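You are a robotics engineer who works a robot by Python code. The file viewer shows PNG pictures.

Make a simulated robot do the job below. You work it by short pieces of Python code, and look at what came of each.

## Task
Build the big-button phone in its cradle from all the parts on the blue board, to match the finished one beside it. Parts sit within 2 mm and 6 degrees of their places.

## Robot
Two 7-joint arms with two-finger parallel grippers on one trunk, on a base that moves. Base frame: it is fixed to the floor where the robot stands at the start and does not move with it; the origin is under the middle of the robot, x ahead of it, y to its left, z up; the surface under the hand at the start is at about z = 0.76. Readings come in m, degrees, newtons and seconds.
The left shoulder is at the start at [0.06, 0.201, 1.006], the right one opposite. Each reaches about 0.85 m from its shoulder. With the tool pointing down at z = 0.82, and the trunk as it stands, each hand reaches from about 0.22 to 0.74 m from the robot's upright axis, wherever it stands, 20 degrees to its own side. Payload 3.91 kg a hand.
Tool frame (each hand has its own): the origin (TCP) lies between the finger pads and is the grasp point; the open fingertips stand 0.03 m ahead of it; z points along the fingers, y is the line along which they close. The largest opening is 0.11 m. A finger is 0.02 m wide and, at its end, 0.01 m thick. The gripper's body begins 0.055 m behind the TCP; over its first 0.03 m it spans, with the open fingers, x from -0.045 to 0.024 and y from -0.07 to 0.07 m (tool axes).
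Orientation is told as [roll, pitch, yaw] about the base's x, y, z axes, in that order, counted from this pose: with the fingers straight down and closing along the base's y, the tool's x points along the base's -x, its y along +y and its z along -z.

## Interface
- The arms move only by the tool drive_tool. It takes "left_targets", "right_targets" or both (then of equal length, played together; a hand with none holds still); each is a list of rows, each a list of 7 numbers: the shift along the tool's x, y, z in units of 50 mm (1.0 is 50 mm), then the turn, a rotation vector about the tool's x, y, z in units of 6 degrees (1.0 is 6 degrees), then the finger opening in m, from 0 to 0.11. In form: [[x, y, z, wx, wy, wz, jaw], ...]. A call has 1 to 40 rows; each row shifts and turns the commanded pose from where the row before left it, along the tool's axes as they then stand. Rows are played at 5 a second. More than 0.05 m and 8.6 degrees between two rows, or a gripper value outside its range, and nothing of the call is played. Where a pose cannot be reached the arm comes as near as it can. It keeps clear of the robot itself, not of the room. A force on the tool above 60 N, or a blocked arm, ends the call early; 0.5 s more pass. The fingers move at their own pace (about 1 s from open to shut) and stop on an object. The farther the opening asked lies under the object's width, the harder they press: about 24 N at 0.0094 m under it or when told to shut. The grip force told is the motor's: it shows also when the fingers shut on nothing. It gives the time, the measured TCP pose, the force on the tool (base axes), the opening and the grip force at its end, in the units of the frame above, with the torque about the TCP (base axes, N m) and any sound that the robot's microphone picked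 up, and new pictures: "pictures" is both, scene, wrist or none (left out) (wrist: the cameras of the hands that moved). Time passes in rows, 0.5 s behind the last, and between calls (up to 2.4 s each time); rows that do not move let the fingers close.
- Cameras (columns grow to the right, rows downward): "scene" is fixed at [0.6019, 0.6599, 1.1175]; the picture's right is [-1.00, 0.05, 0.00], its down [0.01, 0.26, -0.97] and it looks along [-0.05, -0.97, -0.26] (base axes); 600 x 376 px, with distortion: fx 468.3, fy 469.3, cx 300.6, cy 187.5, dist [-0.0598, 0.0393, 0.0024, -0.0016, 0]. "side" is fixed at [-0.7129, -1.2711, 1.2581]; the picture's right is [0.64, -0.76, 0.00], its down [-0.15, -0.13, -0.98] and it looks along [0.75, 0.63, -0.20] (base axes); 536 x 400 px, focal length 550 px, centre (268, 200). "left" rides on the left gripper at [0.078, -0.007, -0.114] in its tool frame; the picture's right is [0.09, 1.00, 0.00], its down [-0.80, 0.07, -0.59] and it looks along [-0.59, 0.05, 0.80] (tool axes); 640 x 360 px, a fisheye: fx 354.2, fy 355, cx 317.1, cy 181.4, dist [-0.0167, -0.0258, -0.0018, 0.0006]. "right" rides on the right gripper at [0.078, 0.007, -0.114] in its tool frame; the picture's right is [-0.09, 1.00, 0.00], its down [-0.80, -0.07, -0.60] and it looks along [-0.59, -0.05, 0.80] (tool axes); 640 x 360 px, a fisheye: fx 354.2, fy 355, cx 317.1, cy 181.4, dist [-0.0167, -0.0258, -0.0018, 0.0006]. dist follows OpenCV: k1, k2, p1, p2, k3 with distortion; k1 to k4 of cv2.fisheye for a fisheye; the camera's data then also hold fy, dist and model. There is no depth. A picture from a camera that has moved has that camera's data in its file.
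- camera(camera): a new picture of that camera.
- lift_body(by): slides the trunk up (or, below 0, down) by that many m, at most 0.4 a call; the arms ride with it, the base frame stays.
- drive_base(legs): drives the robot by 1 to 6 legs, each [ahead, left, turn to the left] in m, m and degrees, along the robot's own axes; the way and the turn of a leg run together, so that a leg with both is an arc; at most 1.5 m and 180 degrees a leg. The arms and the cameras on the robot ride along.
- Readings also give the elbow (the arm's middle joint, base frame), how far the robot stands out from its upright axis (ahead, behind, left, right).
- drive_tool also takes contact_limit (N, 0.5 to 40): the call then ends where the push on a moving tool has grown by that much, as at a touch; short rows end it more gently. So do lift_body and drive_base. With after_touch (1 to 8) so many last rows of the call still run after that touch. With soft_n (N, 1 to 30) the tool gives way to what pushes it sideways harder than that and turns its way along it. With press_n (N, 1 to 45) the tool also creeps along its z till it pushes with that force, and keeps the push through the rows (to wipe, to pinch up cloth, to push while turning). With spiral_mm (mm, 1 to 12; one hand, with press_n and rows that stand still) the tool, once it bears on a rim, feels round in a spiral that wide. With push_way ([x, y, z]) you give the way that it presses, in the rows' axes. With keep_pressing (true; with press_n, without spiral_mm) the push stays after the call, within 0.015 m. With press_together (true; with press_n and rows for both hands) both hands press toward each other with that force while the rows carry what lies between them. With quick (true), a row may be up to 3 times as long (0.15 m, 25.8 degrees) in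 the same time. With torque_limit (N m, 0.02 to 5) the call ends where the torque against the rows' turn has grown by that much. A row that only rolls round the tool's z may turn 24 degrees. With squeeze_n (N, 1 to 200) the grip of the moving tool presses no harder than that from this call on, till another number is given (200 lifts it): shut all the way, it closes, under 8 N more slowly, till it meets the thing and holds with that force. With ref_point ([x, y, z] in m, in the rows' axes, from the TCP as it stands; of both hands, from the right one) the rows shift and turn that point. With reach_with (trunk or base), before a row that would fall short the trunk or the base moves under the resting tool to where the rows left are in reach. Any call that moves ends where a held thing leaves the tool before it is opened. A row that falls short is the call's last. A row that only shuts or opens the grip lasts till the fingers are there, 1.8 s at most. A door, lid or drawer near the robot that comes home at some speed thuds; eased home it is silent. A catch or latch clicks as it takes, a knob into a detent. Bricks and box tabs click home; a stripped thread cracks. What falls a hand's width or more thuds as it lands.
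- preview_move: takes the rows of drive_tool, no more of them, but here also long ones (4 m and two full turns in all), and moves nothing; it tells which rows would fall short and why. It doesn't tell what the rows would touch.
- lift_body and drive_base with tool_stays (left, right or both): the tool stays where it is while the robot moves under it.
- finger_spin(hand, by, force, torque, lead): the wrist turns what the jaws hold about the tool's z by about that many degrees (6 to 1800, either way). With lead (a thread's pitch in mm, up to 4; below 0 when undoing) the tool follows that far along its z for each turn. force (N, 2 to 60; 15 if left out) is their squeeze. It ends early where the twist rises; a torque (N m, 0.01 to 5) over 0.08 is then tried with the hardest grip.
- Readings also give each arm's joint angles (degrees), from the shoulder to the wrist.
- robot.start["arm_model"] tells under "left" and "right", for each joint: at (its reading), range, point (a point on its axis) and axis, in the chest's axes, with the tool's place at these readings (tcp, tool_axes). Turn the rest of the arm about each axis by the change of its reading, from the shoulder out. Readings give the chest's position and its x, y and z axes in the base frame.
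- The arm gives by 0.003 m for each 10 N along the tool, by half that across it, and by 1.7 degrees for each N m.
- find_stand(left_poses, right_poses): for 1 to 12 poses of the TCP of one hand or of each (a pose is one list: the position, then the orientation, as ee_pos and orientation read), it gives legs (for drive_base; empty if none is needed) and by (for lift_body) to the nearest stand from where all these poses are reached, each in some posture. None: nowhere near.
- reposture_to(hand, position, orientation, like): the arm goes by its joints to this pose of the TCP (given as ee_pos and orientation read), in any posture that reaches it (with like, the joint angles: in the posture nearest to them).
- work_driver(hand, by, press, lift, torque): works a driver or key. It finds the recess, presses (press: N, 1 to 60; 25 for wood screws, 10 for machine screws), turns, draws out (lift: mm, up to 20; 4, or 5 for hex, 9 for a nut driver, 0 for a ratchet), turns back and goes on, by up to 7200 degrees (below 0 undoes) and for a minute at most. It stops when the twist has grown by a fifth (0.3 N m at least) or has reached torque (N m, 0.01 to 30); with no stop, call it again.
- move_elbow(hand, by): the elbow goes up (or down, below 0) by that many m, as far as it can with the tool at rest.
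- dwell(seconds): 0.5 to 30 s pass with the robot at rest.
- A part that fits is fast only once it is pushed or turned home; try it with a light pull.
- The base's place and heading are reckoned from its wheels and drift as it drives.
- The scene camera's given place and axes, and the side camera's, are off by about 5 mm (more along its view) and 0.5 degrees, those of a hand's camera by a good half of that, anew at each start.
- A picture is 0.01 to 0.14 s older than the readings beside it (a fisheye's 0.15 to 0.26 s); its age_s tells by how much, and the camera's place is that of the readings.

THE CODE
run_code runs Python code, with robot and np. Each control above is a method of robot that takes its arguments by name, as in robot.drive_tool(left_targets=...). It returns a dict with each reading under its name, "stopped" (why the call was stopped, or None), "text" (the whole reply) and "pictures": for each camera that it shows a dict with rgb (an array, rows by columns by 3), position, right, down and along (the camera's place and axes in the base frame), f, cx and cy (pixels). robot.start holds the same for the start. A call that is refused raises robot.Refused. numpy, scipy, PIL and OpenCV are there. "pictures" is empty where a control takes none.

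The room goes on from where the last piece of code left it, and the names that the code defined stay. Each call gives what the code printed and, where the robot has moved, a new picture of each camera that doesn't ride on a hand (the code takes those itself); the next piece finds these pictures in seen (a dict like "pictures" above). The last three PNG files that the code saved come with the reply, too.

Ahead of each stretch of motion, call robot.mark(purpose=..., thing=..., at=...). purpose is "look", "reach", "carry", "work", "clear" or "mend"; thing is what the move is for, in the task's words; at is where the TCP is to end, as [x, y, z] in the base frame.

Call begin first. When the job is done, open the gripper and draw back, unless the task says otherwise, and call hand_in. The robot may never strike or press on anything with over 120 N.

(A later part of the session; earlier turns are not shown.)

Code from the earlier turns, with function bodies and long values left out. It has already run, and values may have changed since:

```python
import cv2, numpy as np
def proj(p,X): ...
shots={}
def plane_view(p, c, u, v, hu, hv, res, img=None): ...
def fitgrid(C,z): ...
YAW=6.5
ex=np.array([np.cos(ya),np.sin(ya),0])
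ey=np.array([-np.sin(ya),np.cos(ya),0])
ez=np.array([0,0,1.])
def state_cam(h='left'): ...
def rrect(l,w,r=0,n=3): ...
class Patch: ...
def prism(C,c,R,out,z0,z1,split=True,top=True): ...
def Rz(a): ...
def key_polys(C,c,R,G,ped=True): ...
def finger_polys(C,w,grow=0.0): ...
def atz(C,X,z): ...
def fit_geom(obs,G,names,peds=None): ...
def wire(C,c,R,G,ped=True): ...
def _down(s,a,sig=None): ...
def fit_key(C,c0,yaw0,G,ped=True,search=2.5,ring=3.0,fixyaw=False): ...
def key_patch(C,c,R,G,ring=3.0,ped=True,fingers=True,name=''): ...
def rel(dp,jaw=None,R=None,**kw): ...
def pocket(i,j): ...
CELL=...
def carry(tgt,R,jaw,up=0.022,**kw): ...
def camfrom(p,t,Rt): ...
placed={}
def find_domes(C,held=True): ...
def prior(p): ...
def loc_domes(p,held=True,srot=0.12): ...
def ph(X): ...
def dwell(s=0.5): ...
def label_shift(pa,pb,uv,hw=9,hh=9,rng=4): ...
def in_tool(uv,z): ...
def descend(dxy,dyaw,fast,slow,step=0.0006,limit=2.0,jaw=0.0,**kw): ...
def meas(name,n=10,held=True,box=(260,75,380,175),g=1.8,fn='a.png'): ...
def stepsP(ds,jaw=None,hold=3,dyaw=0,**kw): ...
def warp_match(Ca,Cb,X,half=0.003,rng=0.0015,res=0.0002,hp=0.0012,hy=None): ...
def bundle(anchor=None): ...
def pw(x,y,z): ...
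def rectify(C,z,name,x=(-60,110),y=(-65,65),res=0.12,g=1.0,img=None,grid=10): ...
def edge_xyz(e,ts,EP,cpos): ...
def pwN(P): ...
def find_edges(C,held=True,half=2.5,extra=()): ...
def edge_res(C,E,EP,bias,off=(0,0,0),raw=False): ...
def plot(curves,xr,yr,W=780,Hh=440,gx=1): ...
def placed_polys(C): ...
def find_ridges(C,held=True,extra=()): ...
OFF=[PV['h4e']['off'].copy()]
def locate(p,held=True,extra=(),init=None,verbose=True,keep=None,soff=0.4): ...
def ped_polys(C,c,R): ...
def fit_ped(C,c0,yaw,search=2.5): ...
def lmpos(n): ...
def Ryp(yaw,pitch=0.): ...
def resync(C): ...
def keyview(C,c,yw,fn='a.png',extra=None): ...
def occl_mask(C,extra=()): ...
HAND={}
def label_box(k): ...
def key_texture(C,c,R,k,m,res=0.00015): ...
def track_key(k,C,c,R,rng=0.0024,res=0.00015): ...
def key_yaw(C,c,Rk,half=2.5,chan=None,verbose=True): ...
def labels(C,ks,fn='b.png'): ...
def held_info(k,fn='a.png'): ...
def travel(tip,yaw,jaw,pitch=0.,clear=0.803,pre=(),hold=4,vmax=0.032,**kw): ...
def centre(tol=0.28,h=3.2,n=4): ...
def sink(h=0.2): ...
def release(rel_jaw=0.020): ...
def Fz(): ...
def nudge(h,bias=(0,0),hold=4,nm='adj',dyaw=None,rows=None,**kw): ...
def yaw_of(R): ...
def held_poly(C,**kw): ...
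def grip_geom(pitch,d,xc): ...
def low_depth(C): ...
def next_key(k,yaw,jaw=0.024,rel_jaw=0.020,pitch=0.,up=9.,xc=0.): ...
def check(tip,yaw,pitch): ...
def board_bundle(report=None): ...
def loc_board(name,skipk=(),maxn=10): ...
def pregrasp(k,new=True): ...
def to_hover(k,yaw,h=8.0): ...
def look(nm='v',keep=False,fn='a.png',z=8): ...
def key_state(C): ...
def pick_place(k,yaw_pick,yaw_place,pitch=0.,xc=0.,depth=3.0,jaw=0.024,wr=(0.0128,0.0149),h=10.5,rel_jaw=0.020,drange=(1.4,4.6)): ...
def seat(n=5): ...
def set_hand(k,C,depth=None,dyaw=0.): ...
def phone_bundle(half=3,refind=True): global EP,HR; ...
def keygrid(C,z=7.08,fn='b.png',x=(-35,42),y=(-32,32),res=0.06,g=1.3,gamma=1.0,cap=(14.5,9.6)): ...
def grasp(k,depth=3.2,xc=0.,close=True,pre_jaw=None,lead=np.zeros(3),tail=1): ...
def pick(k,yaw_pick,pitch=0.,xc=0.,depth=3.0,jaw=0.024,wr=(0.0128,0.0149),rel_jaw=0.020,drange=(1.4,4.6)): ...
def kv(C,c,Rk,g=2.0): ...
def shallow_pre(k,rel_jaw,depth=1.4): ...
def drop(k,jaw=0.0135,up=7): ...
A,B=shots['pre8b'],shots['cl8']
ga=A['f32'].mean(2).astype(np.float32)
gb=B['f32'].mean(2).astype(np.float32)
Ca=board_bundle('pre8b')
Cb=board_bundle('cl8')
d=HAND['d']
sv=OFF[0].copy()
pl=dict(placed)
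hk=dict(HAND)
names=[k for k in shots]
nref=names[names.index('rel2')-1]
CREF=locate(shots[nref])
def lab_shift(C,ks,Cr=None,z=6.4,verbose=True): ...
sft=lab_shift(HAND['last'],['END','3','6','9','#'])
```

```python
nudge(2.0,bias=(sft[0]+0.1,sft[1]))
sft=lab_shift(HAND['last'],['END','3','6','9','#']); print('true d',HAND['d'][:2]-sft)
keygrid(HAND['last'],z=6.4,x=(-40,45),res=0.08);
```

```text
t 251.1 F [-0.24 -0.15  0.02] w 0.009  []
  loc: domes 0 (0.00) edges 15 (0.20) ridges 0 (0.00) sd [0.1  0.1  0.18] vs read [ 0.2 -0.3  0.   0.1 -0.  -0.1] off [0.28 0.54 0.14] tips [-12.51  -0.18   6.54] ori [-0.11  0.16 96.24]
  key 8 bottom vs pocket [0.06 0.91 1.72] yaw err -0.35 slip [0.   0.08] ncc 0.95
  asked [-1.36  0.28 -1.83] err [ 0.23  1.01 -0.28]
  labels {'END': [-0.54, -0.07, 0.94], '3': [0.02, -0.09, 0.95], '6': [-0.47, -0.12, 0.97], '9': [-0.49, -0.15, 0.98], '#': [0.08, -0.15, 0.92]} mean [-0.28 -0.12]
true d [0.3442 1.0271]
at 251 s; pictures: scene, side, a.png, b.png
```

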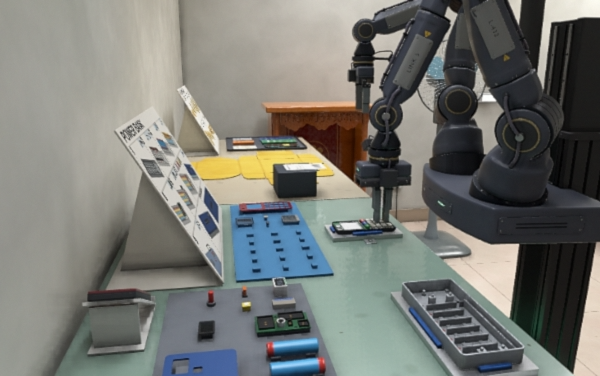

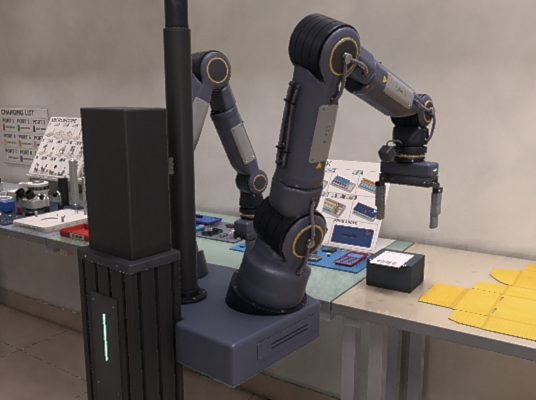

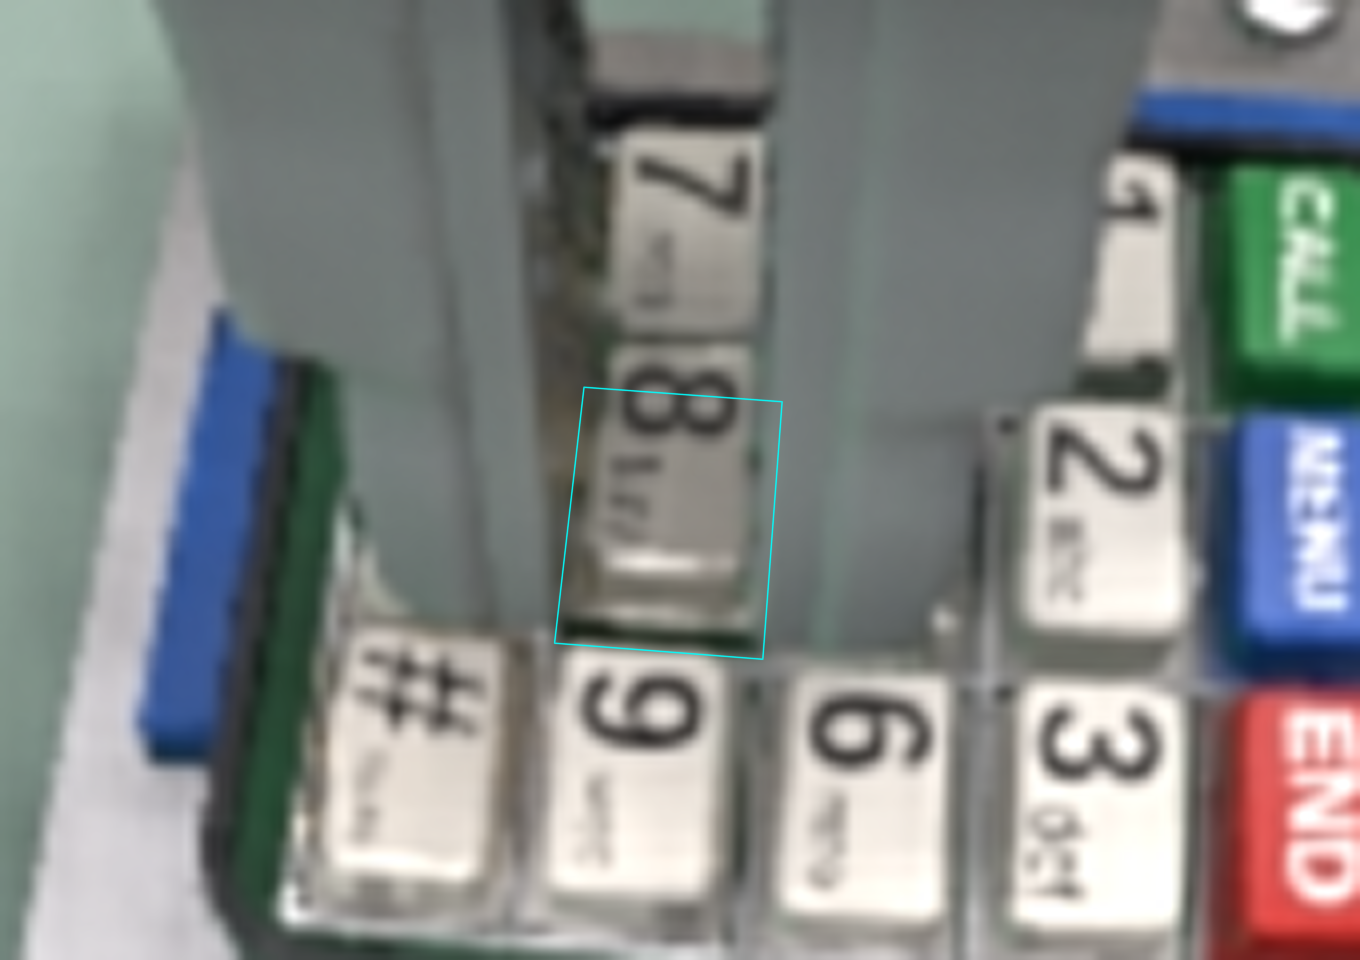

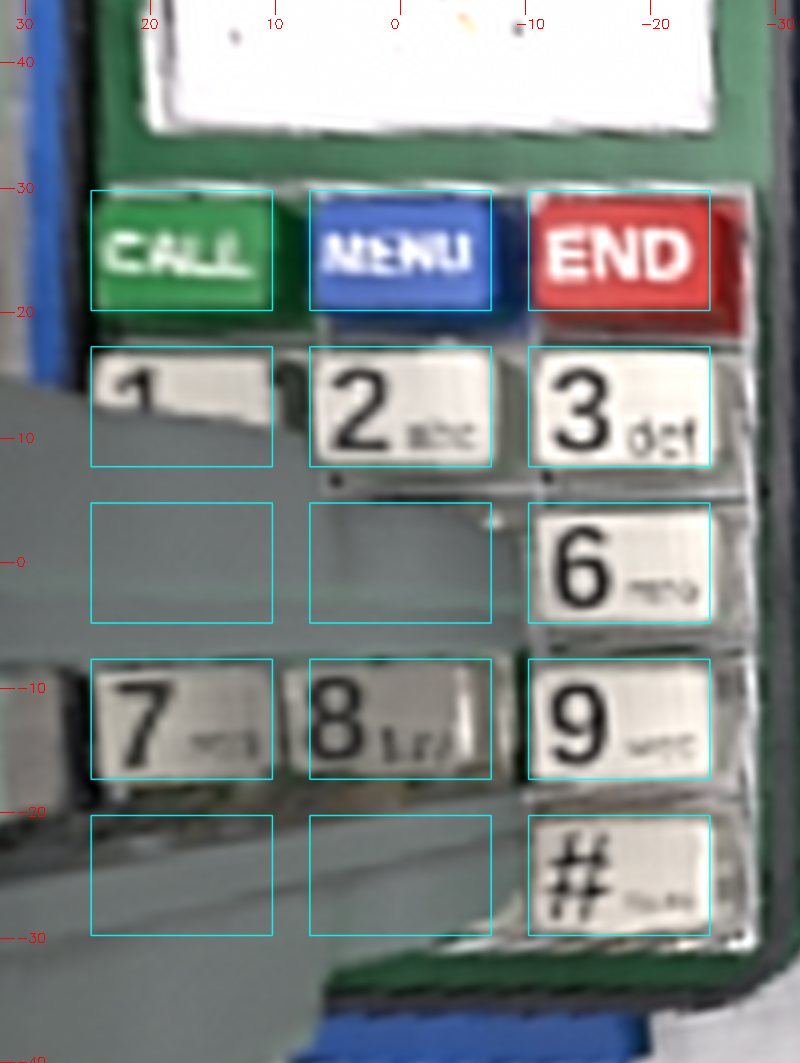

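```python
nudge(1.72,bias=(0.03,0.05))
keygrid(HAND['last'],z=6.4,x=(-40,45),res=0.08);
```

```text
t 252.2 F [-0.24  0.32  0.51] w 0.009  []
  loc: domes 0 (0.00) edges 15 (0.19) ridges 0 (0.00) sd [0.1  0.1  0.18] vs read [ 0.4 -0.4  0.4  0.1  0.  -0.1] off [0.28 0.63 0.06] tips [-12.81  -1.42   6.28] ori [-0.04  0.21 96.17]
  key 8 bottom vs pocket [-0.24 -0.33  1.46] yaw err -0.41 slip [0.01 0.08] ncc 0.95
  asked [-0.03 -0.86  0.  ] err [-0.27 -0.38 -0.26]
at 252 s; pictures: scene, side, a.png, b.png
```

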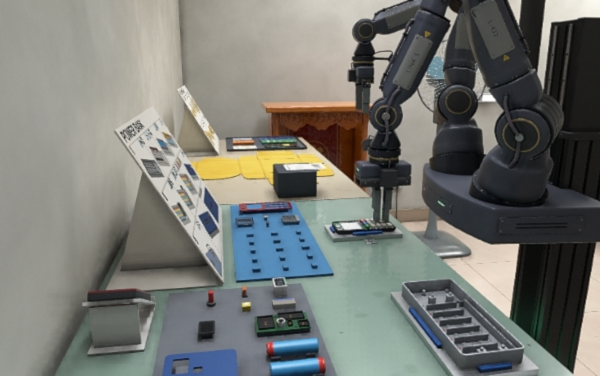

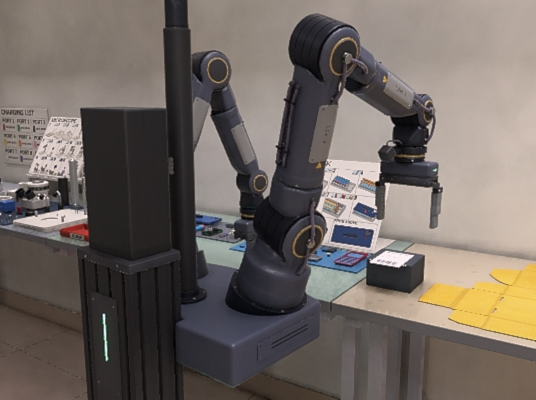

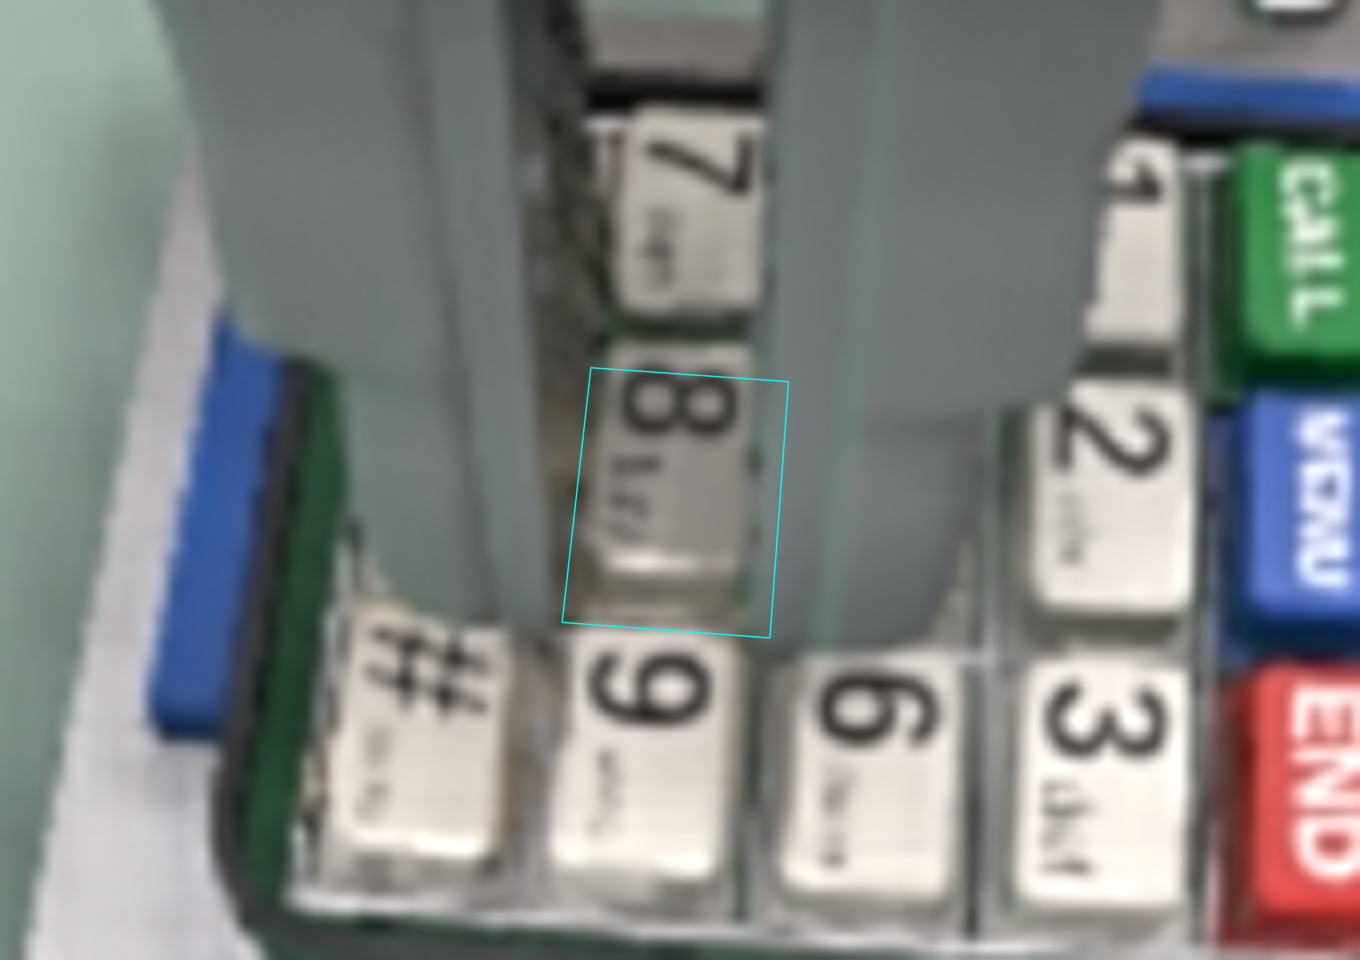

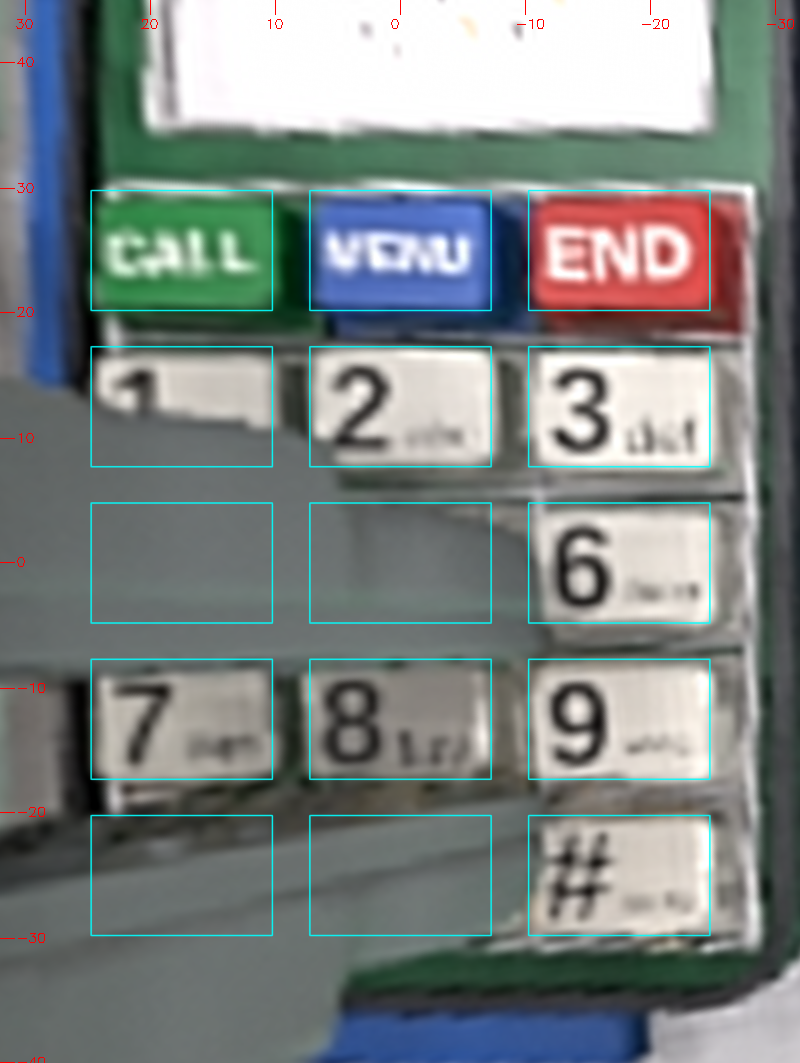

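```python
nudge(1.55,bias=(0.0,0.0))
```

```text
t 253.3 F [ 0.19  0.03 -0.13] w 0.009  []
  loc: domes 0 (0.00) edges 15 (0.21) ridges 0 (0.00) sd [0.1  0.1  0.18] vs read [ 0.9 -0.6  0.3  0.1 -0.  -0.1] off [0.29 0.65 0.05] tips [-11.99  -1.22   6.27] ori [-0.08  0.18 96.16]
  key 8 bottom vs pocket [ 0.57 -0.06  1.45] yaw err -0.43 slip [-0.01  0.15] ncc 0.96
  asked [0.24 0.33 0.09] err [ 0.57 -0.06 -0.1 ]
at 253 s; pictures: scene, side, a.png
```

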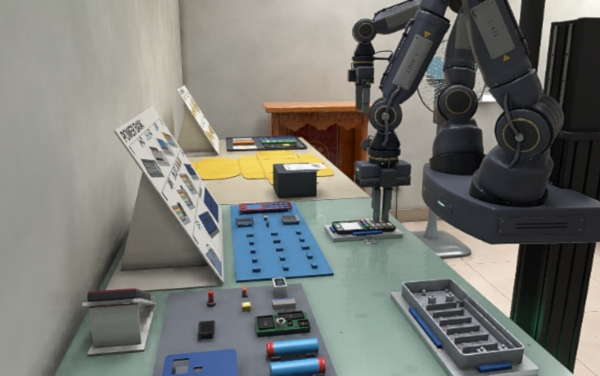

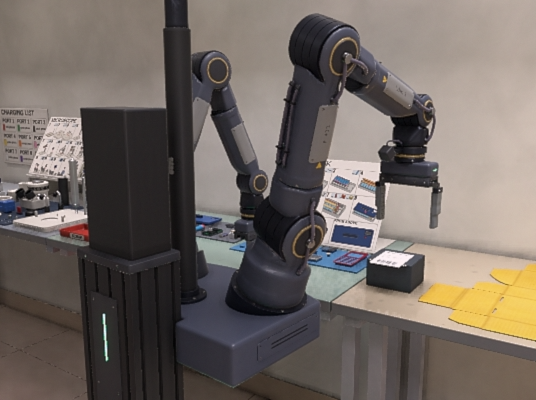

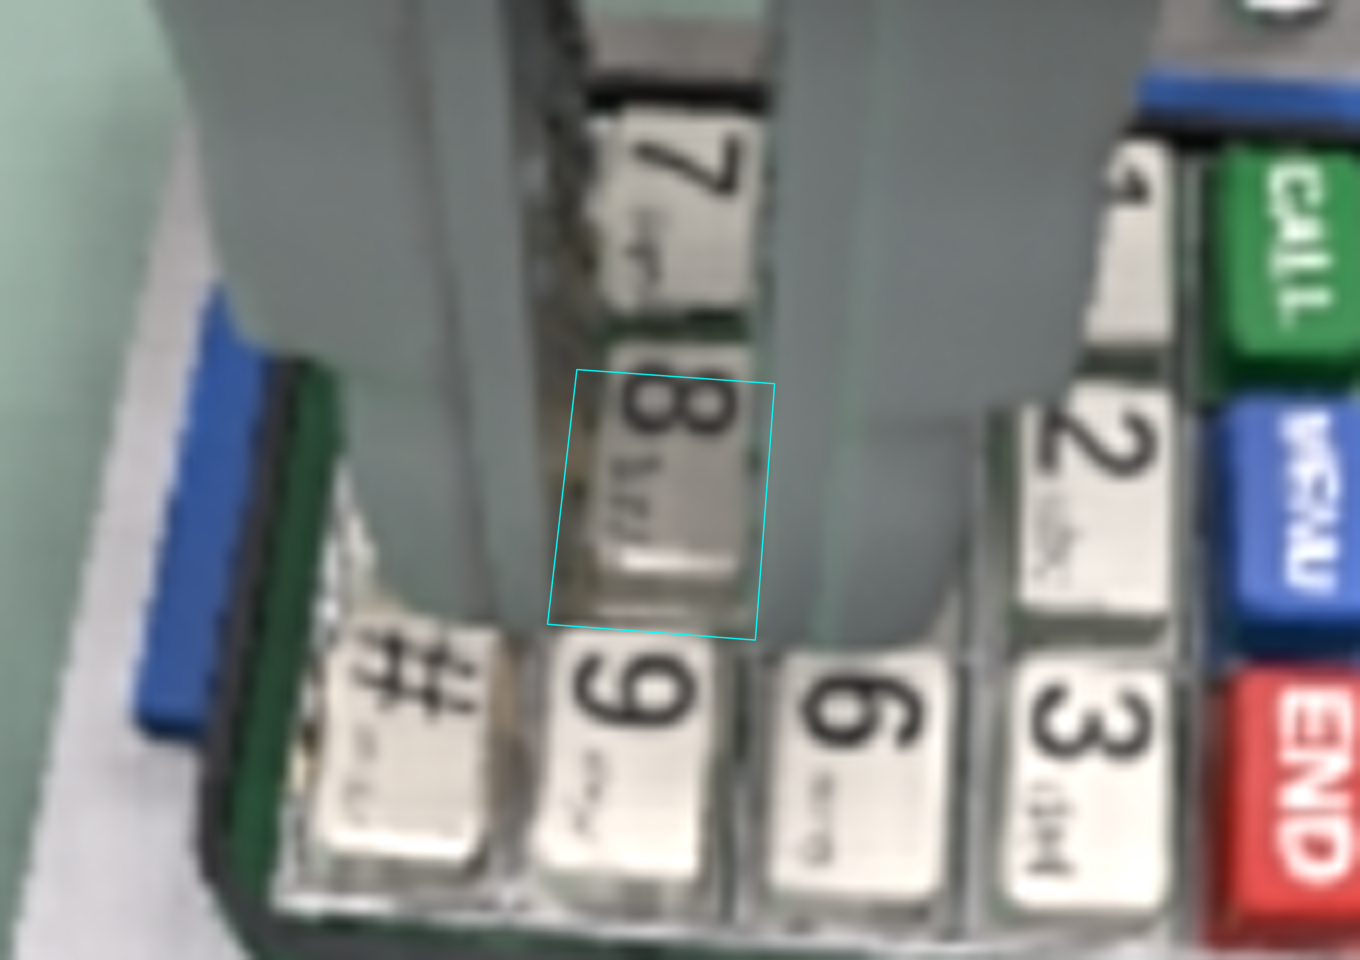

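```python
nudge(1.45,bias=(0.15,-0.06))
```

```text
t 254.4 F [-0.08 -0.21  0.24] w 0.009  []
  loc: domes 0 (0.00) edges 15 (0.17) ridges 0 (0.00) sd [0.1  0.1  0.18] vs read [ 0.7 -0.1  0.1  0.1  0.  -0.1] off [0.29 0.64 0.05] tips [-12.07  -0.65   6.71] ori [-0.1   0.19 96.15]
  key 8 bottom vs pocket [0.49 0.52 1.88] yaw err -0.44 slip [-0.01  0.15] ncc 0.96
  asked [-0.42 -0.    0.  ] err [0.34 0.58 0.43]
at 254 s; pictures: scene, side, a.png
```

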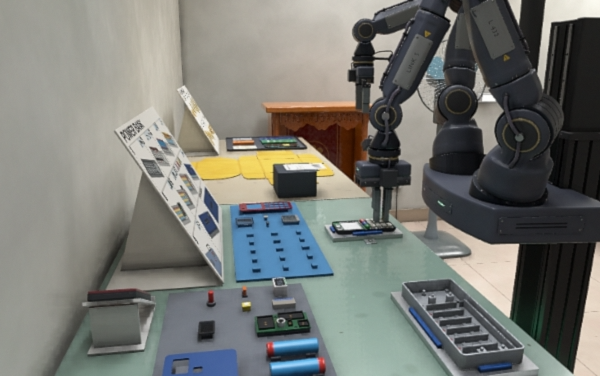

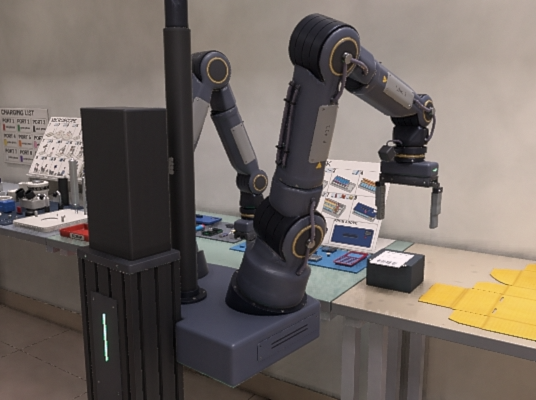

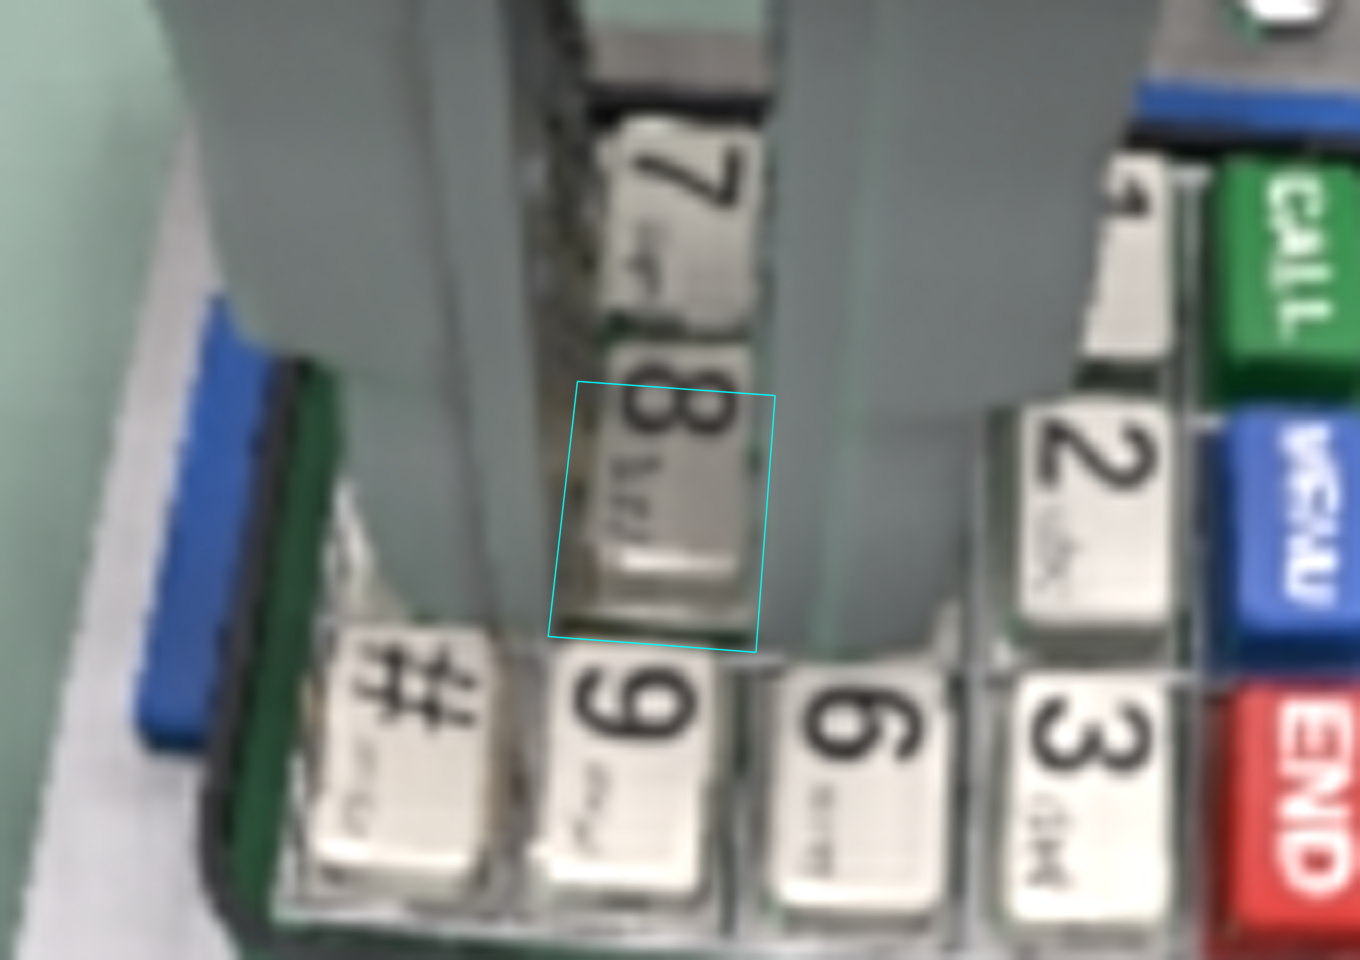

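```python
nudge(1.5,bias=(0.14,0.12))
d=HAND['d']
if abs(d[0])<0.27 and abs(d[1])<0.3 and d[2]<2.3:
    C=drop('8'); keygrid(C,z=6.4,x=(-40,45),res=0.08)
```

```text
t 255.5 F [0.15 0.12 0.28] w 0.009  []
  loc: domes 0 (0.00) edges 15 (0.19) ridges 0 (0.00) sd [0.1  0.1  0.19] vs read [ 0.9 -0.8  1.2  0.2 -0.  -0.1] off [0.28 0.64 0.08] tips [-13.18  -0.93   6.29] ori [-0.08  0.17 96.17]
  key 8 bottom vs pocket [-0.63  0.23  1.46] yaw err -0.41 slip [-0.02  0.15] ncc 0.96
  asked [-0.35 -0.4  -0.38] err [-0.77  0.11 -0.04]
at 256 s; pictures: scene, side, a.png
```

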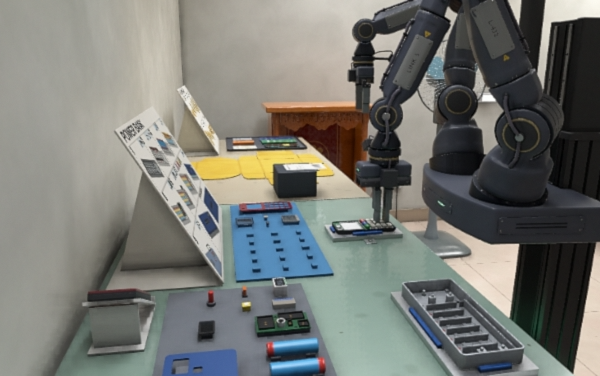

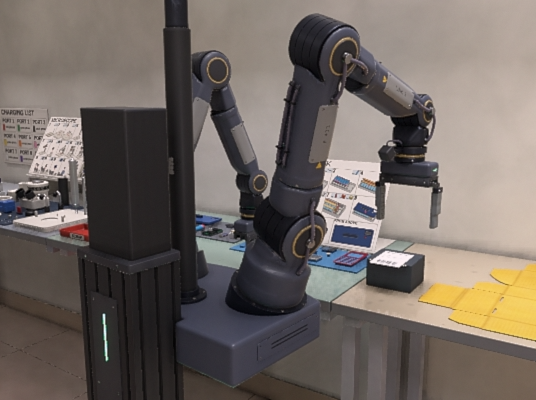

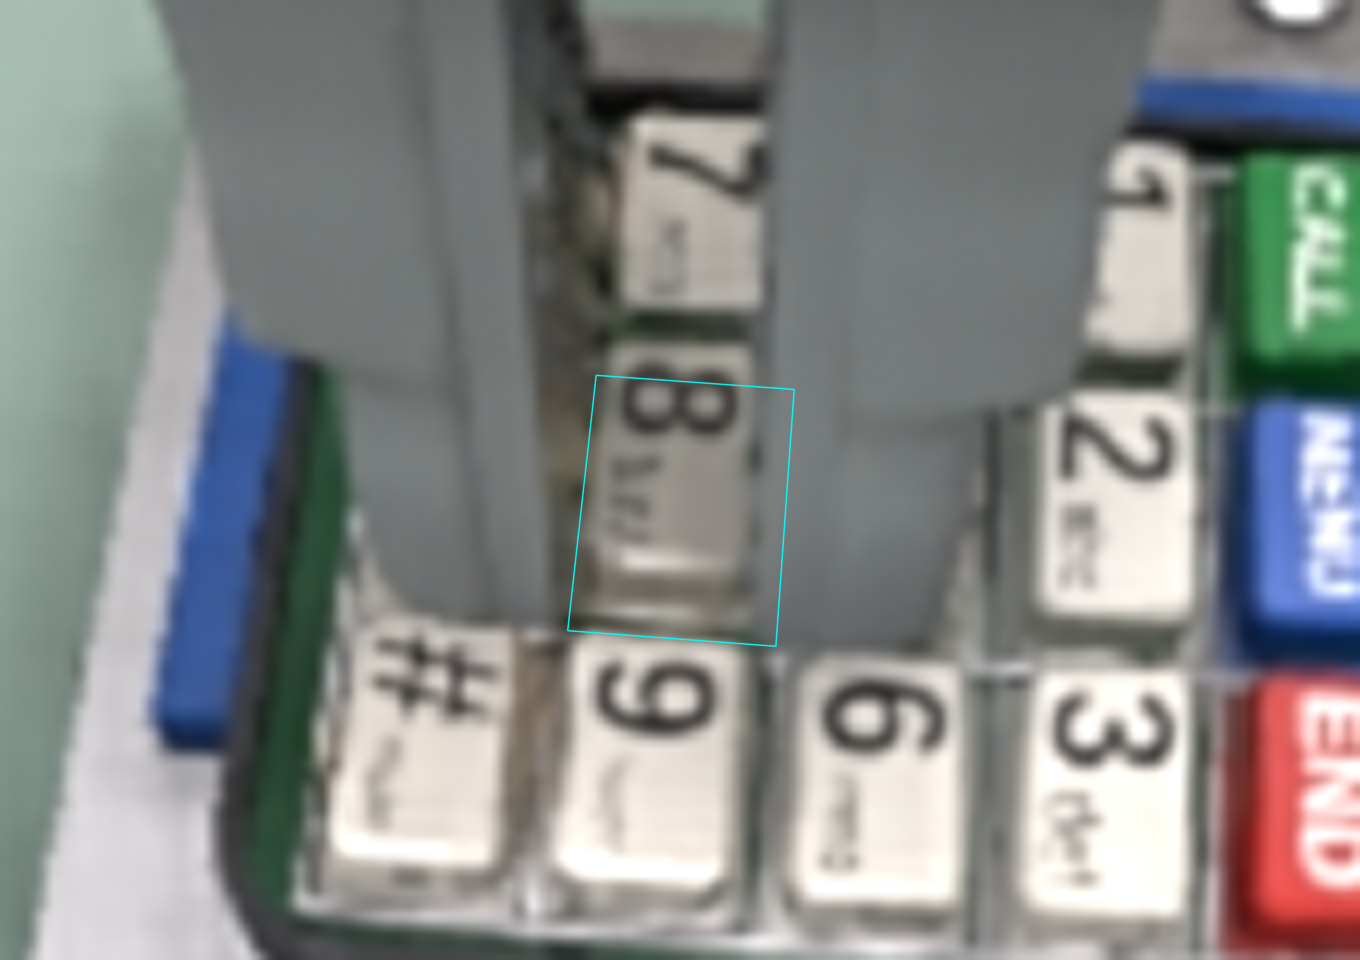

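```python
nudge(1.5,bias=(-0.15,0.13))
d=HAND['d']
if abs(d[0])<0.29 and abs(d[1])<0.32 and d[2]<2.3:
    C=drop('8'); keygrid(C,z=6.4,x=(-40,45),res=0.08)
```

```text
t 256.6 F [0.46 0.81 1.19] w 0.009  []
  loc: domes 0 (0.00) edges 15 (0.18) ridges 0 (0.00) sd [0.1  0.1  0.19] vs read [ 1.  -0.8  1.2  0.1  0.  -0.1] off [0.28 0.65 0.05] tips [-13.27  -1.09   6.27] ori [-0.07  0.17 96.14]
  key 8 bottom vs pocket [-0.71  0.08  1.45] yaw err -0.45 slip [-0.01  0.15] ncc 0.96
  asked [ 0.48 -0.1   0.04] err [-0.56 -0.05 -0.05]
at 257 s; pictures: scene, side, a.png
```

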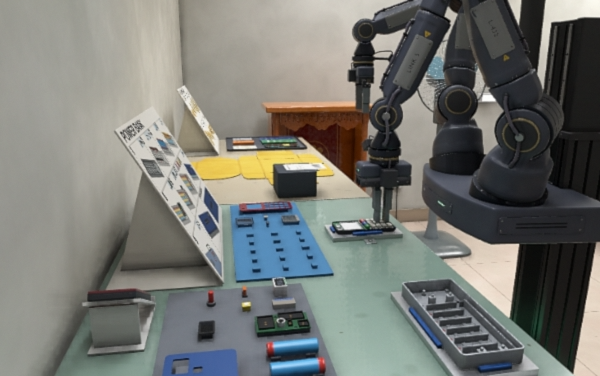

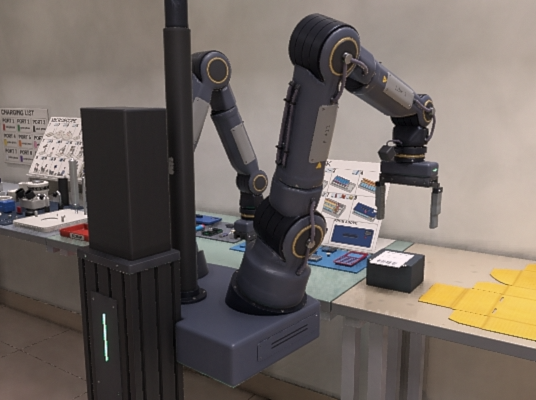

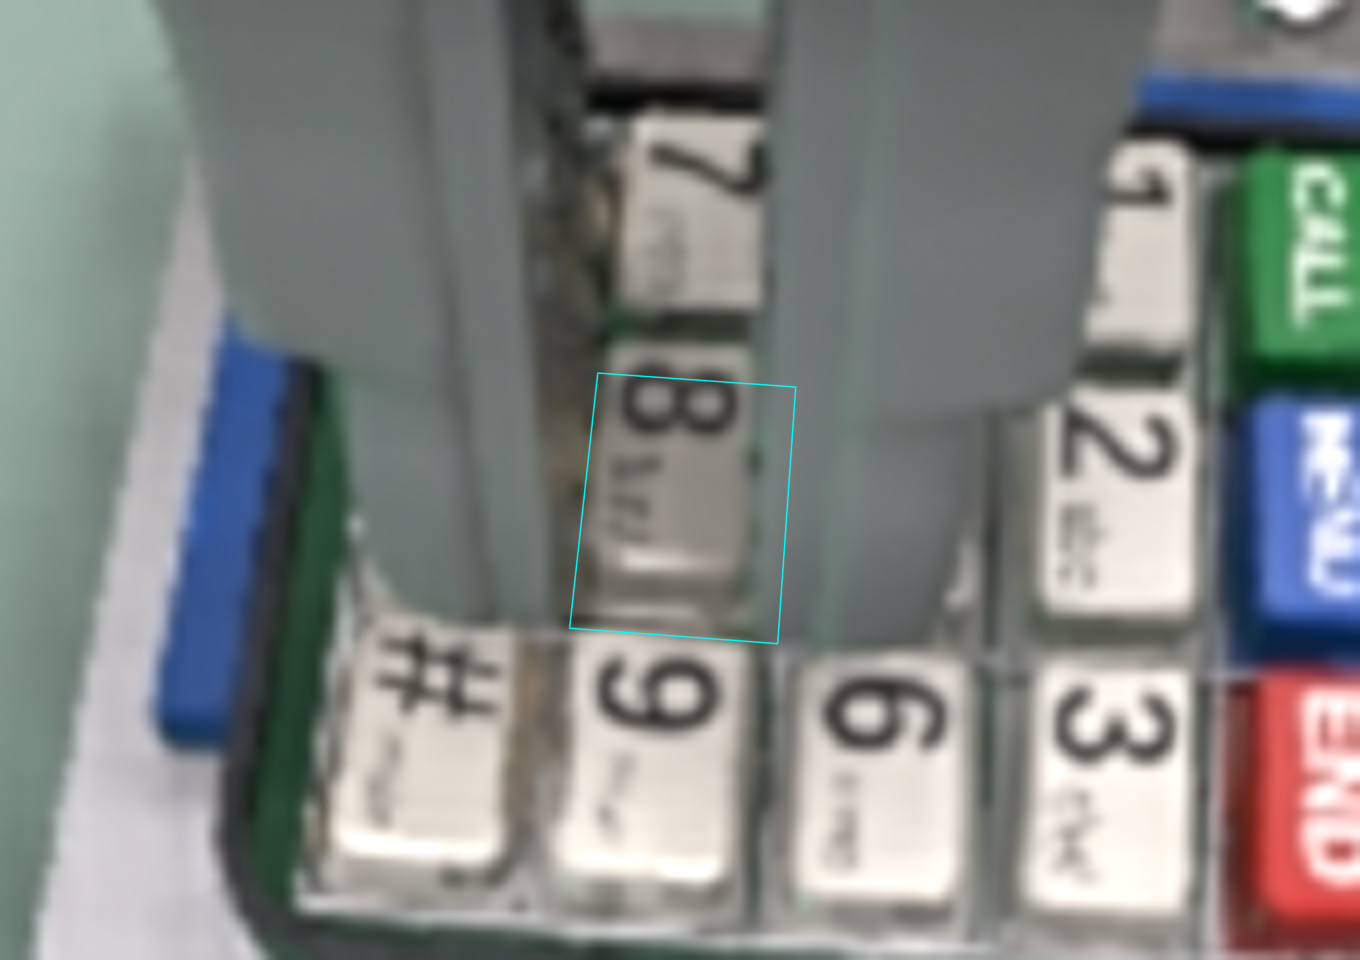

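```python
nudge(1.45,bias=(-0.03,0.13))
d=HAND['d']
if abs(d[0])<0.29 and abs(d[1])<0.32 and d[2]<2.3:
    C=drop('8'); keygrid(C,z=6.4,x=(-40,45),res=0.08)
```

```text
t 257.7 F [0.04 0.16 0.22] w 0.009  []
  loc: domes 0 (0.00) edges 15 (0.19) ridges 0 (0.00) sd [0.1  0.1  0.18] vs read [ 0.6  0.3  0.5  0.1 -0.  -0.1] off [0.25 0.63 0.05] tips [-12.48  -1.7    6.72] ori [-0.04  0.19 96.16]
  key 8 bottom vs pocket [ 0.08 -0.53  1.9 ] yaw err -0.43 slip [-0.    0.15] ncc 0.96
  asked [0.68 0.05 0.  ] err [ 0.11 -0.66  0.45]
at 258 s; pictures: scene, side, a.png
```

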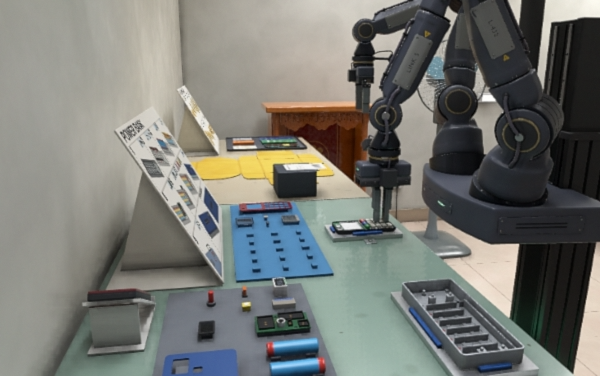

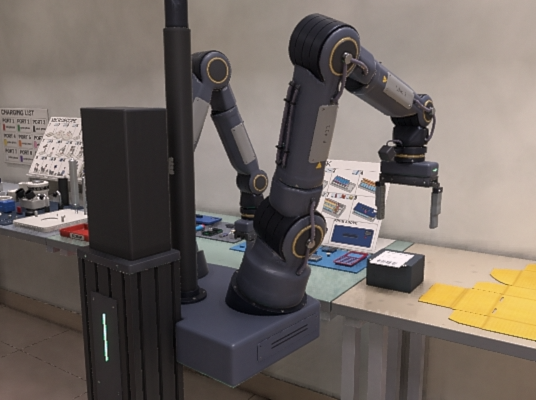

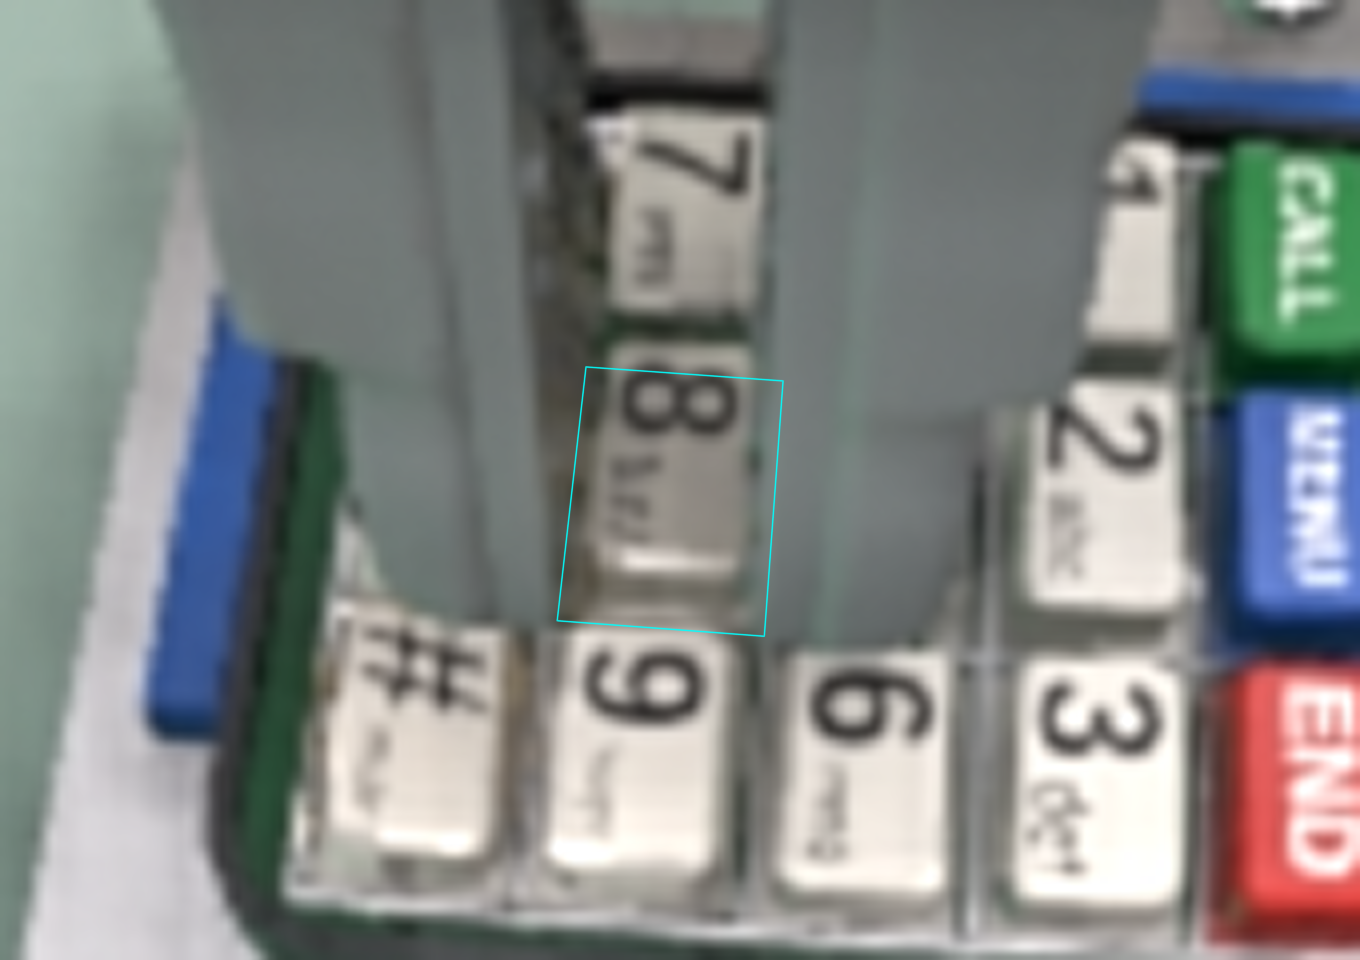

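```python
def inbox(d): return abs(d[0])<0.3 and -0.42<d[1]<0.24 and d[2]<2.3
for i in range(5):
    d=HAND['d']; g=0.8; F=Fz()
    nudge(d[2]+(1.65-d[2])*0.8+max(F[2]-0.4,0)*0.3,bias=(d[0]*(1-g),-0.1+(d[1]+0.1)*(1-g)))
    if inbox(HAND['d']):
        C=drop('8'); keygrid(C,z=6.4,x=(-40,45),res=0.08); break
    if HAND['slip']>0.4 or np.abs(HAND['d'][:2]).max()>1.4: break
```

```text
t 258.8 F [0.33 0.04 0.52] w 0.009  []
  loc: domes 0 (0.00) edges 15 (0.23) ridges 0 (0.00) sd [0.1  0.1  0.19] vs read [-0.4 -0.4  0.3  0.1 -0.  -0.2] off [0.3  0.65 0.07] tips [-12.35  -1.06   6.26] ori [-0.09  0.17 96.17]
  key 8 bottom vs pocket [0.2  0.11 1.44] yaw err -0.42 slip [-0.01  0.15] ncc 0.96
  asked [-0.07  0.35 -0.2 ] err [ 0.18  0.3  -0.26]
  loc: domes 0 (0.00) edges 15 (0.20) ridges 0 (0.00) sd [0.12 0.12 0.21] vs read [-1.4 -0.9  0.6  0.1 -0.1 -0.1] off [-0.69  0.58  0.04] tips [-14.01  -1.61  13.23] ori [ 0.    0.07 96.15]
at 261 s; pictures: scene, side, a.png, b.png
```

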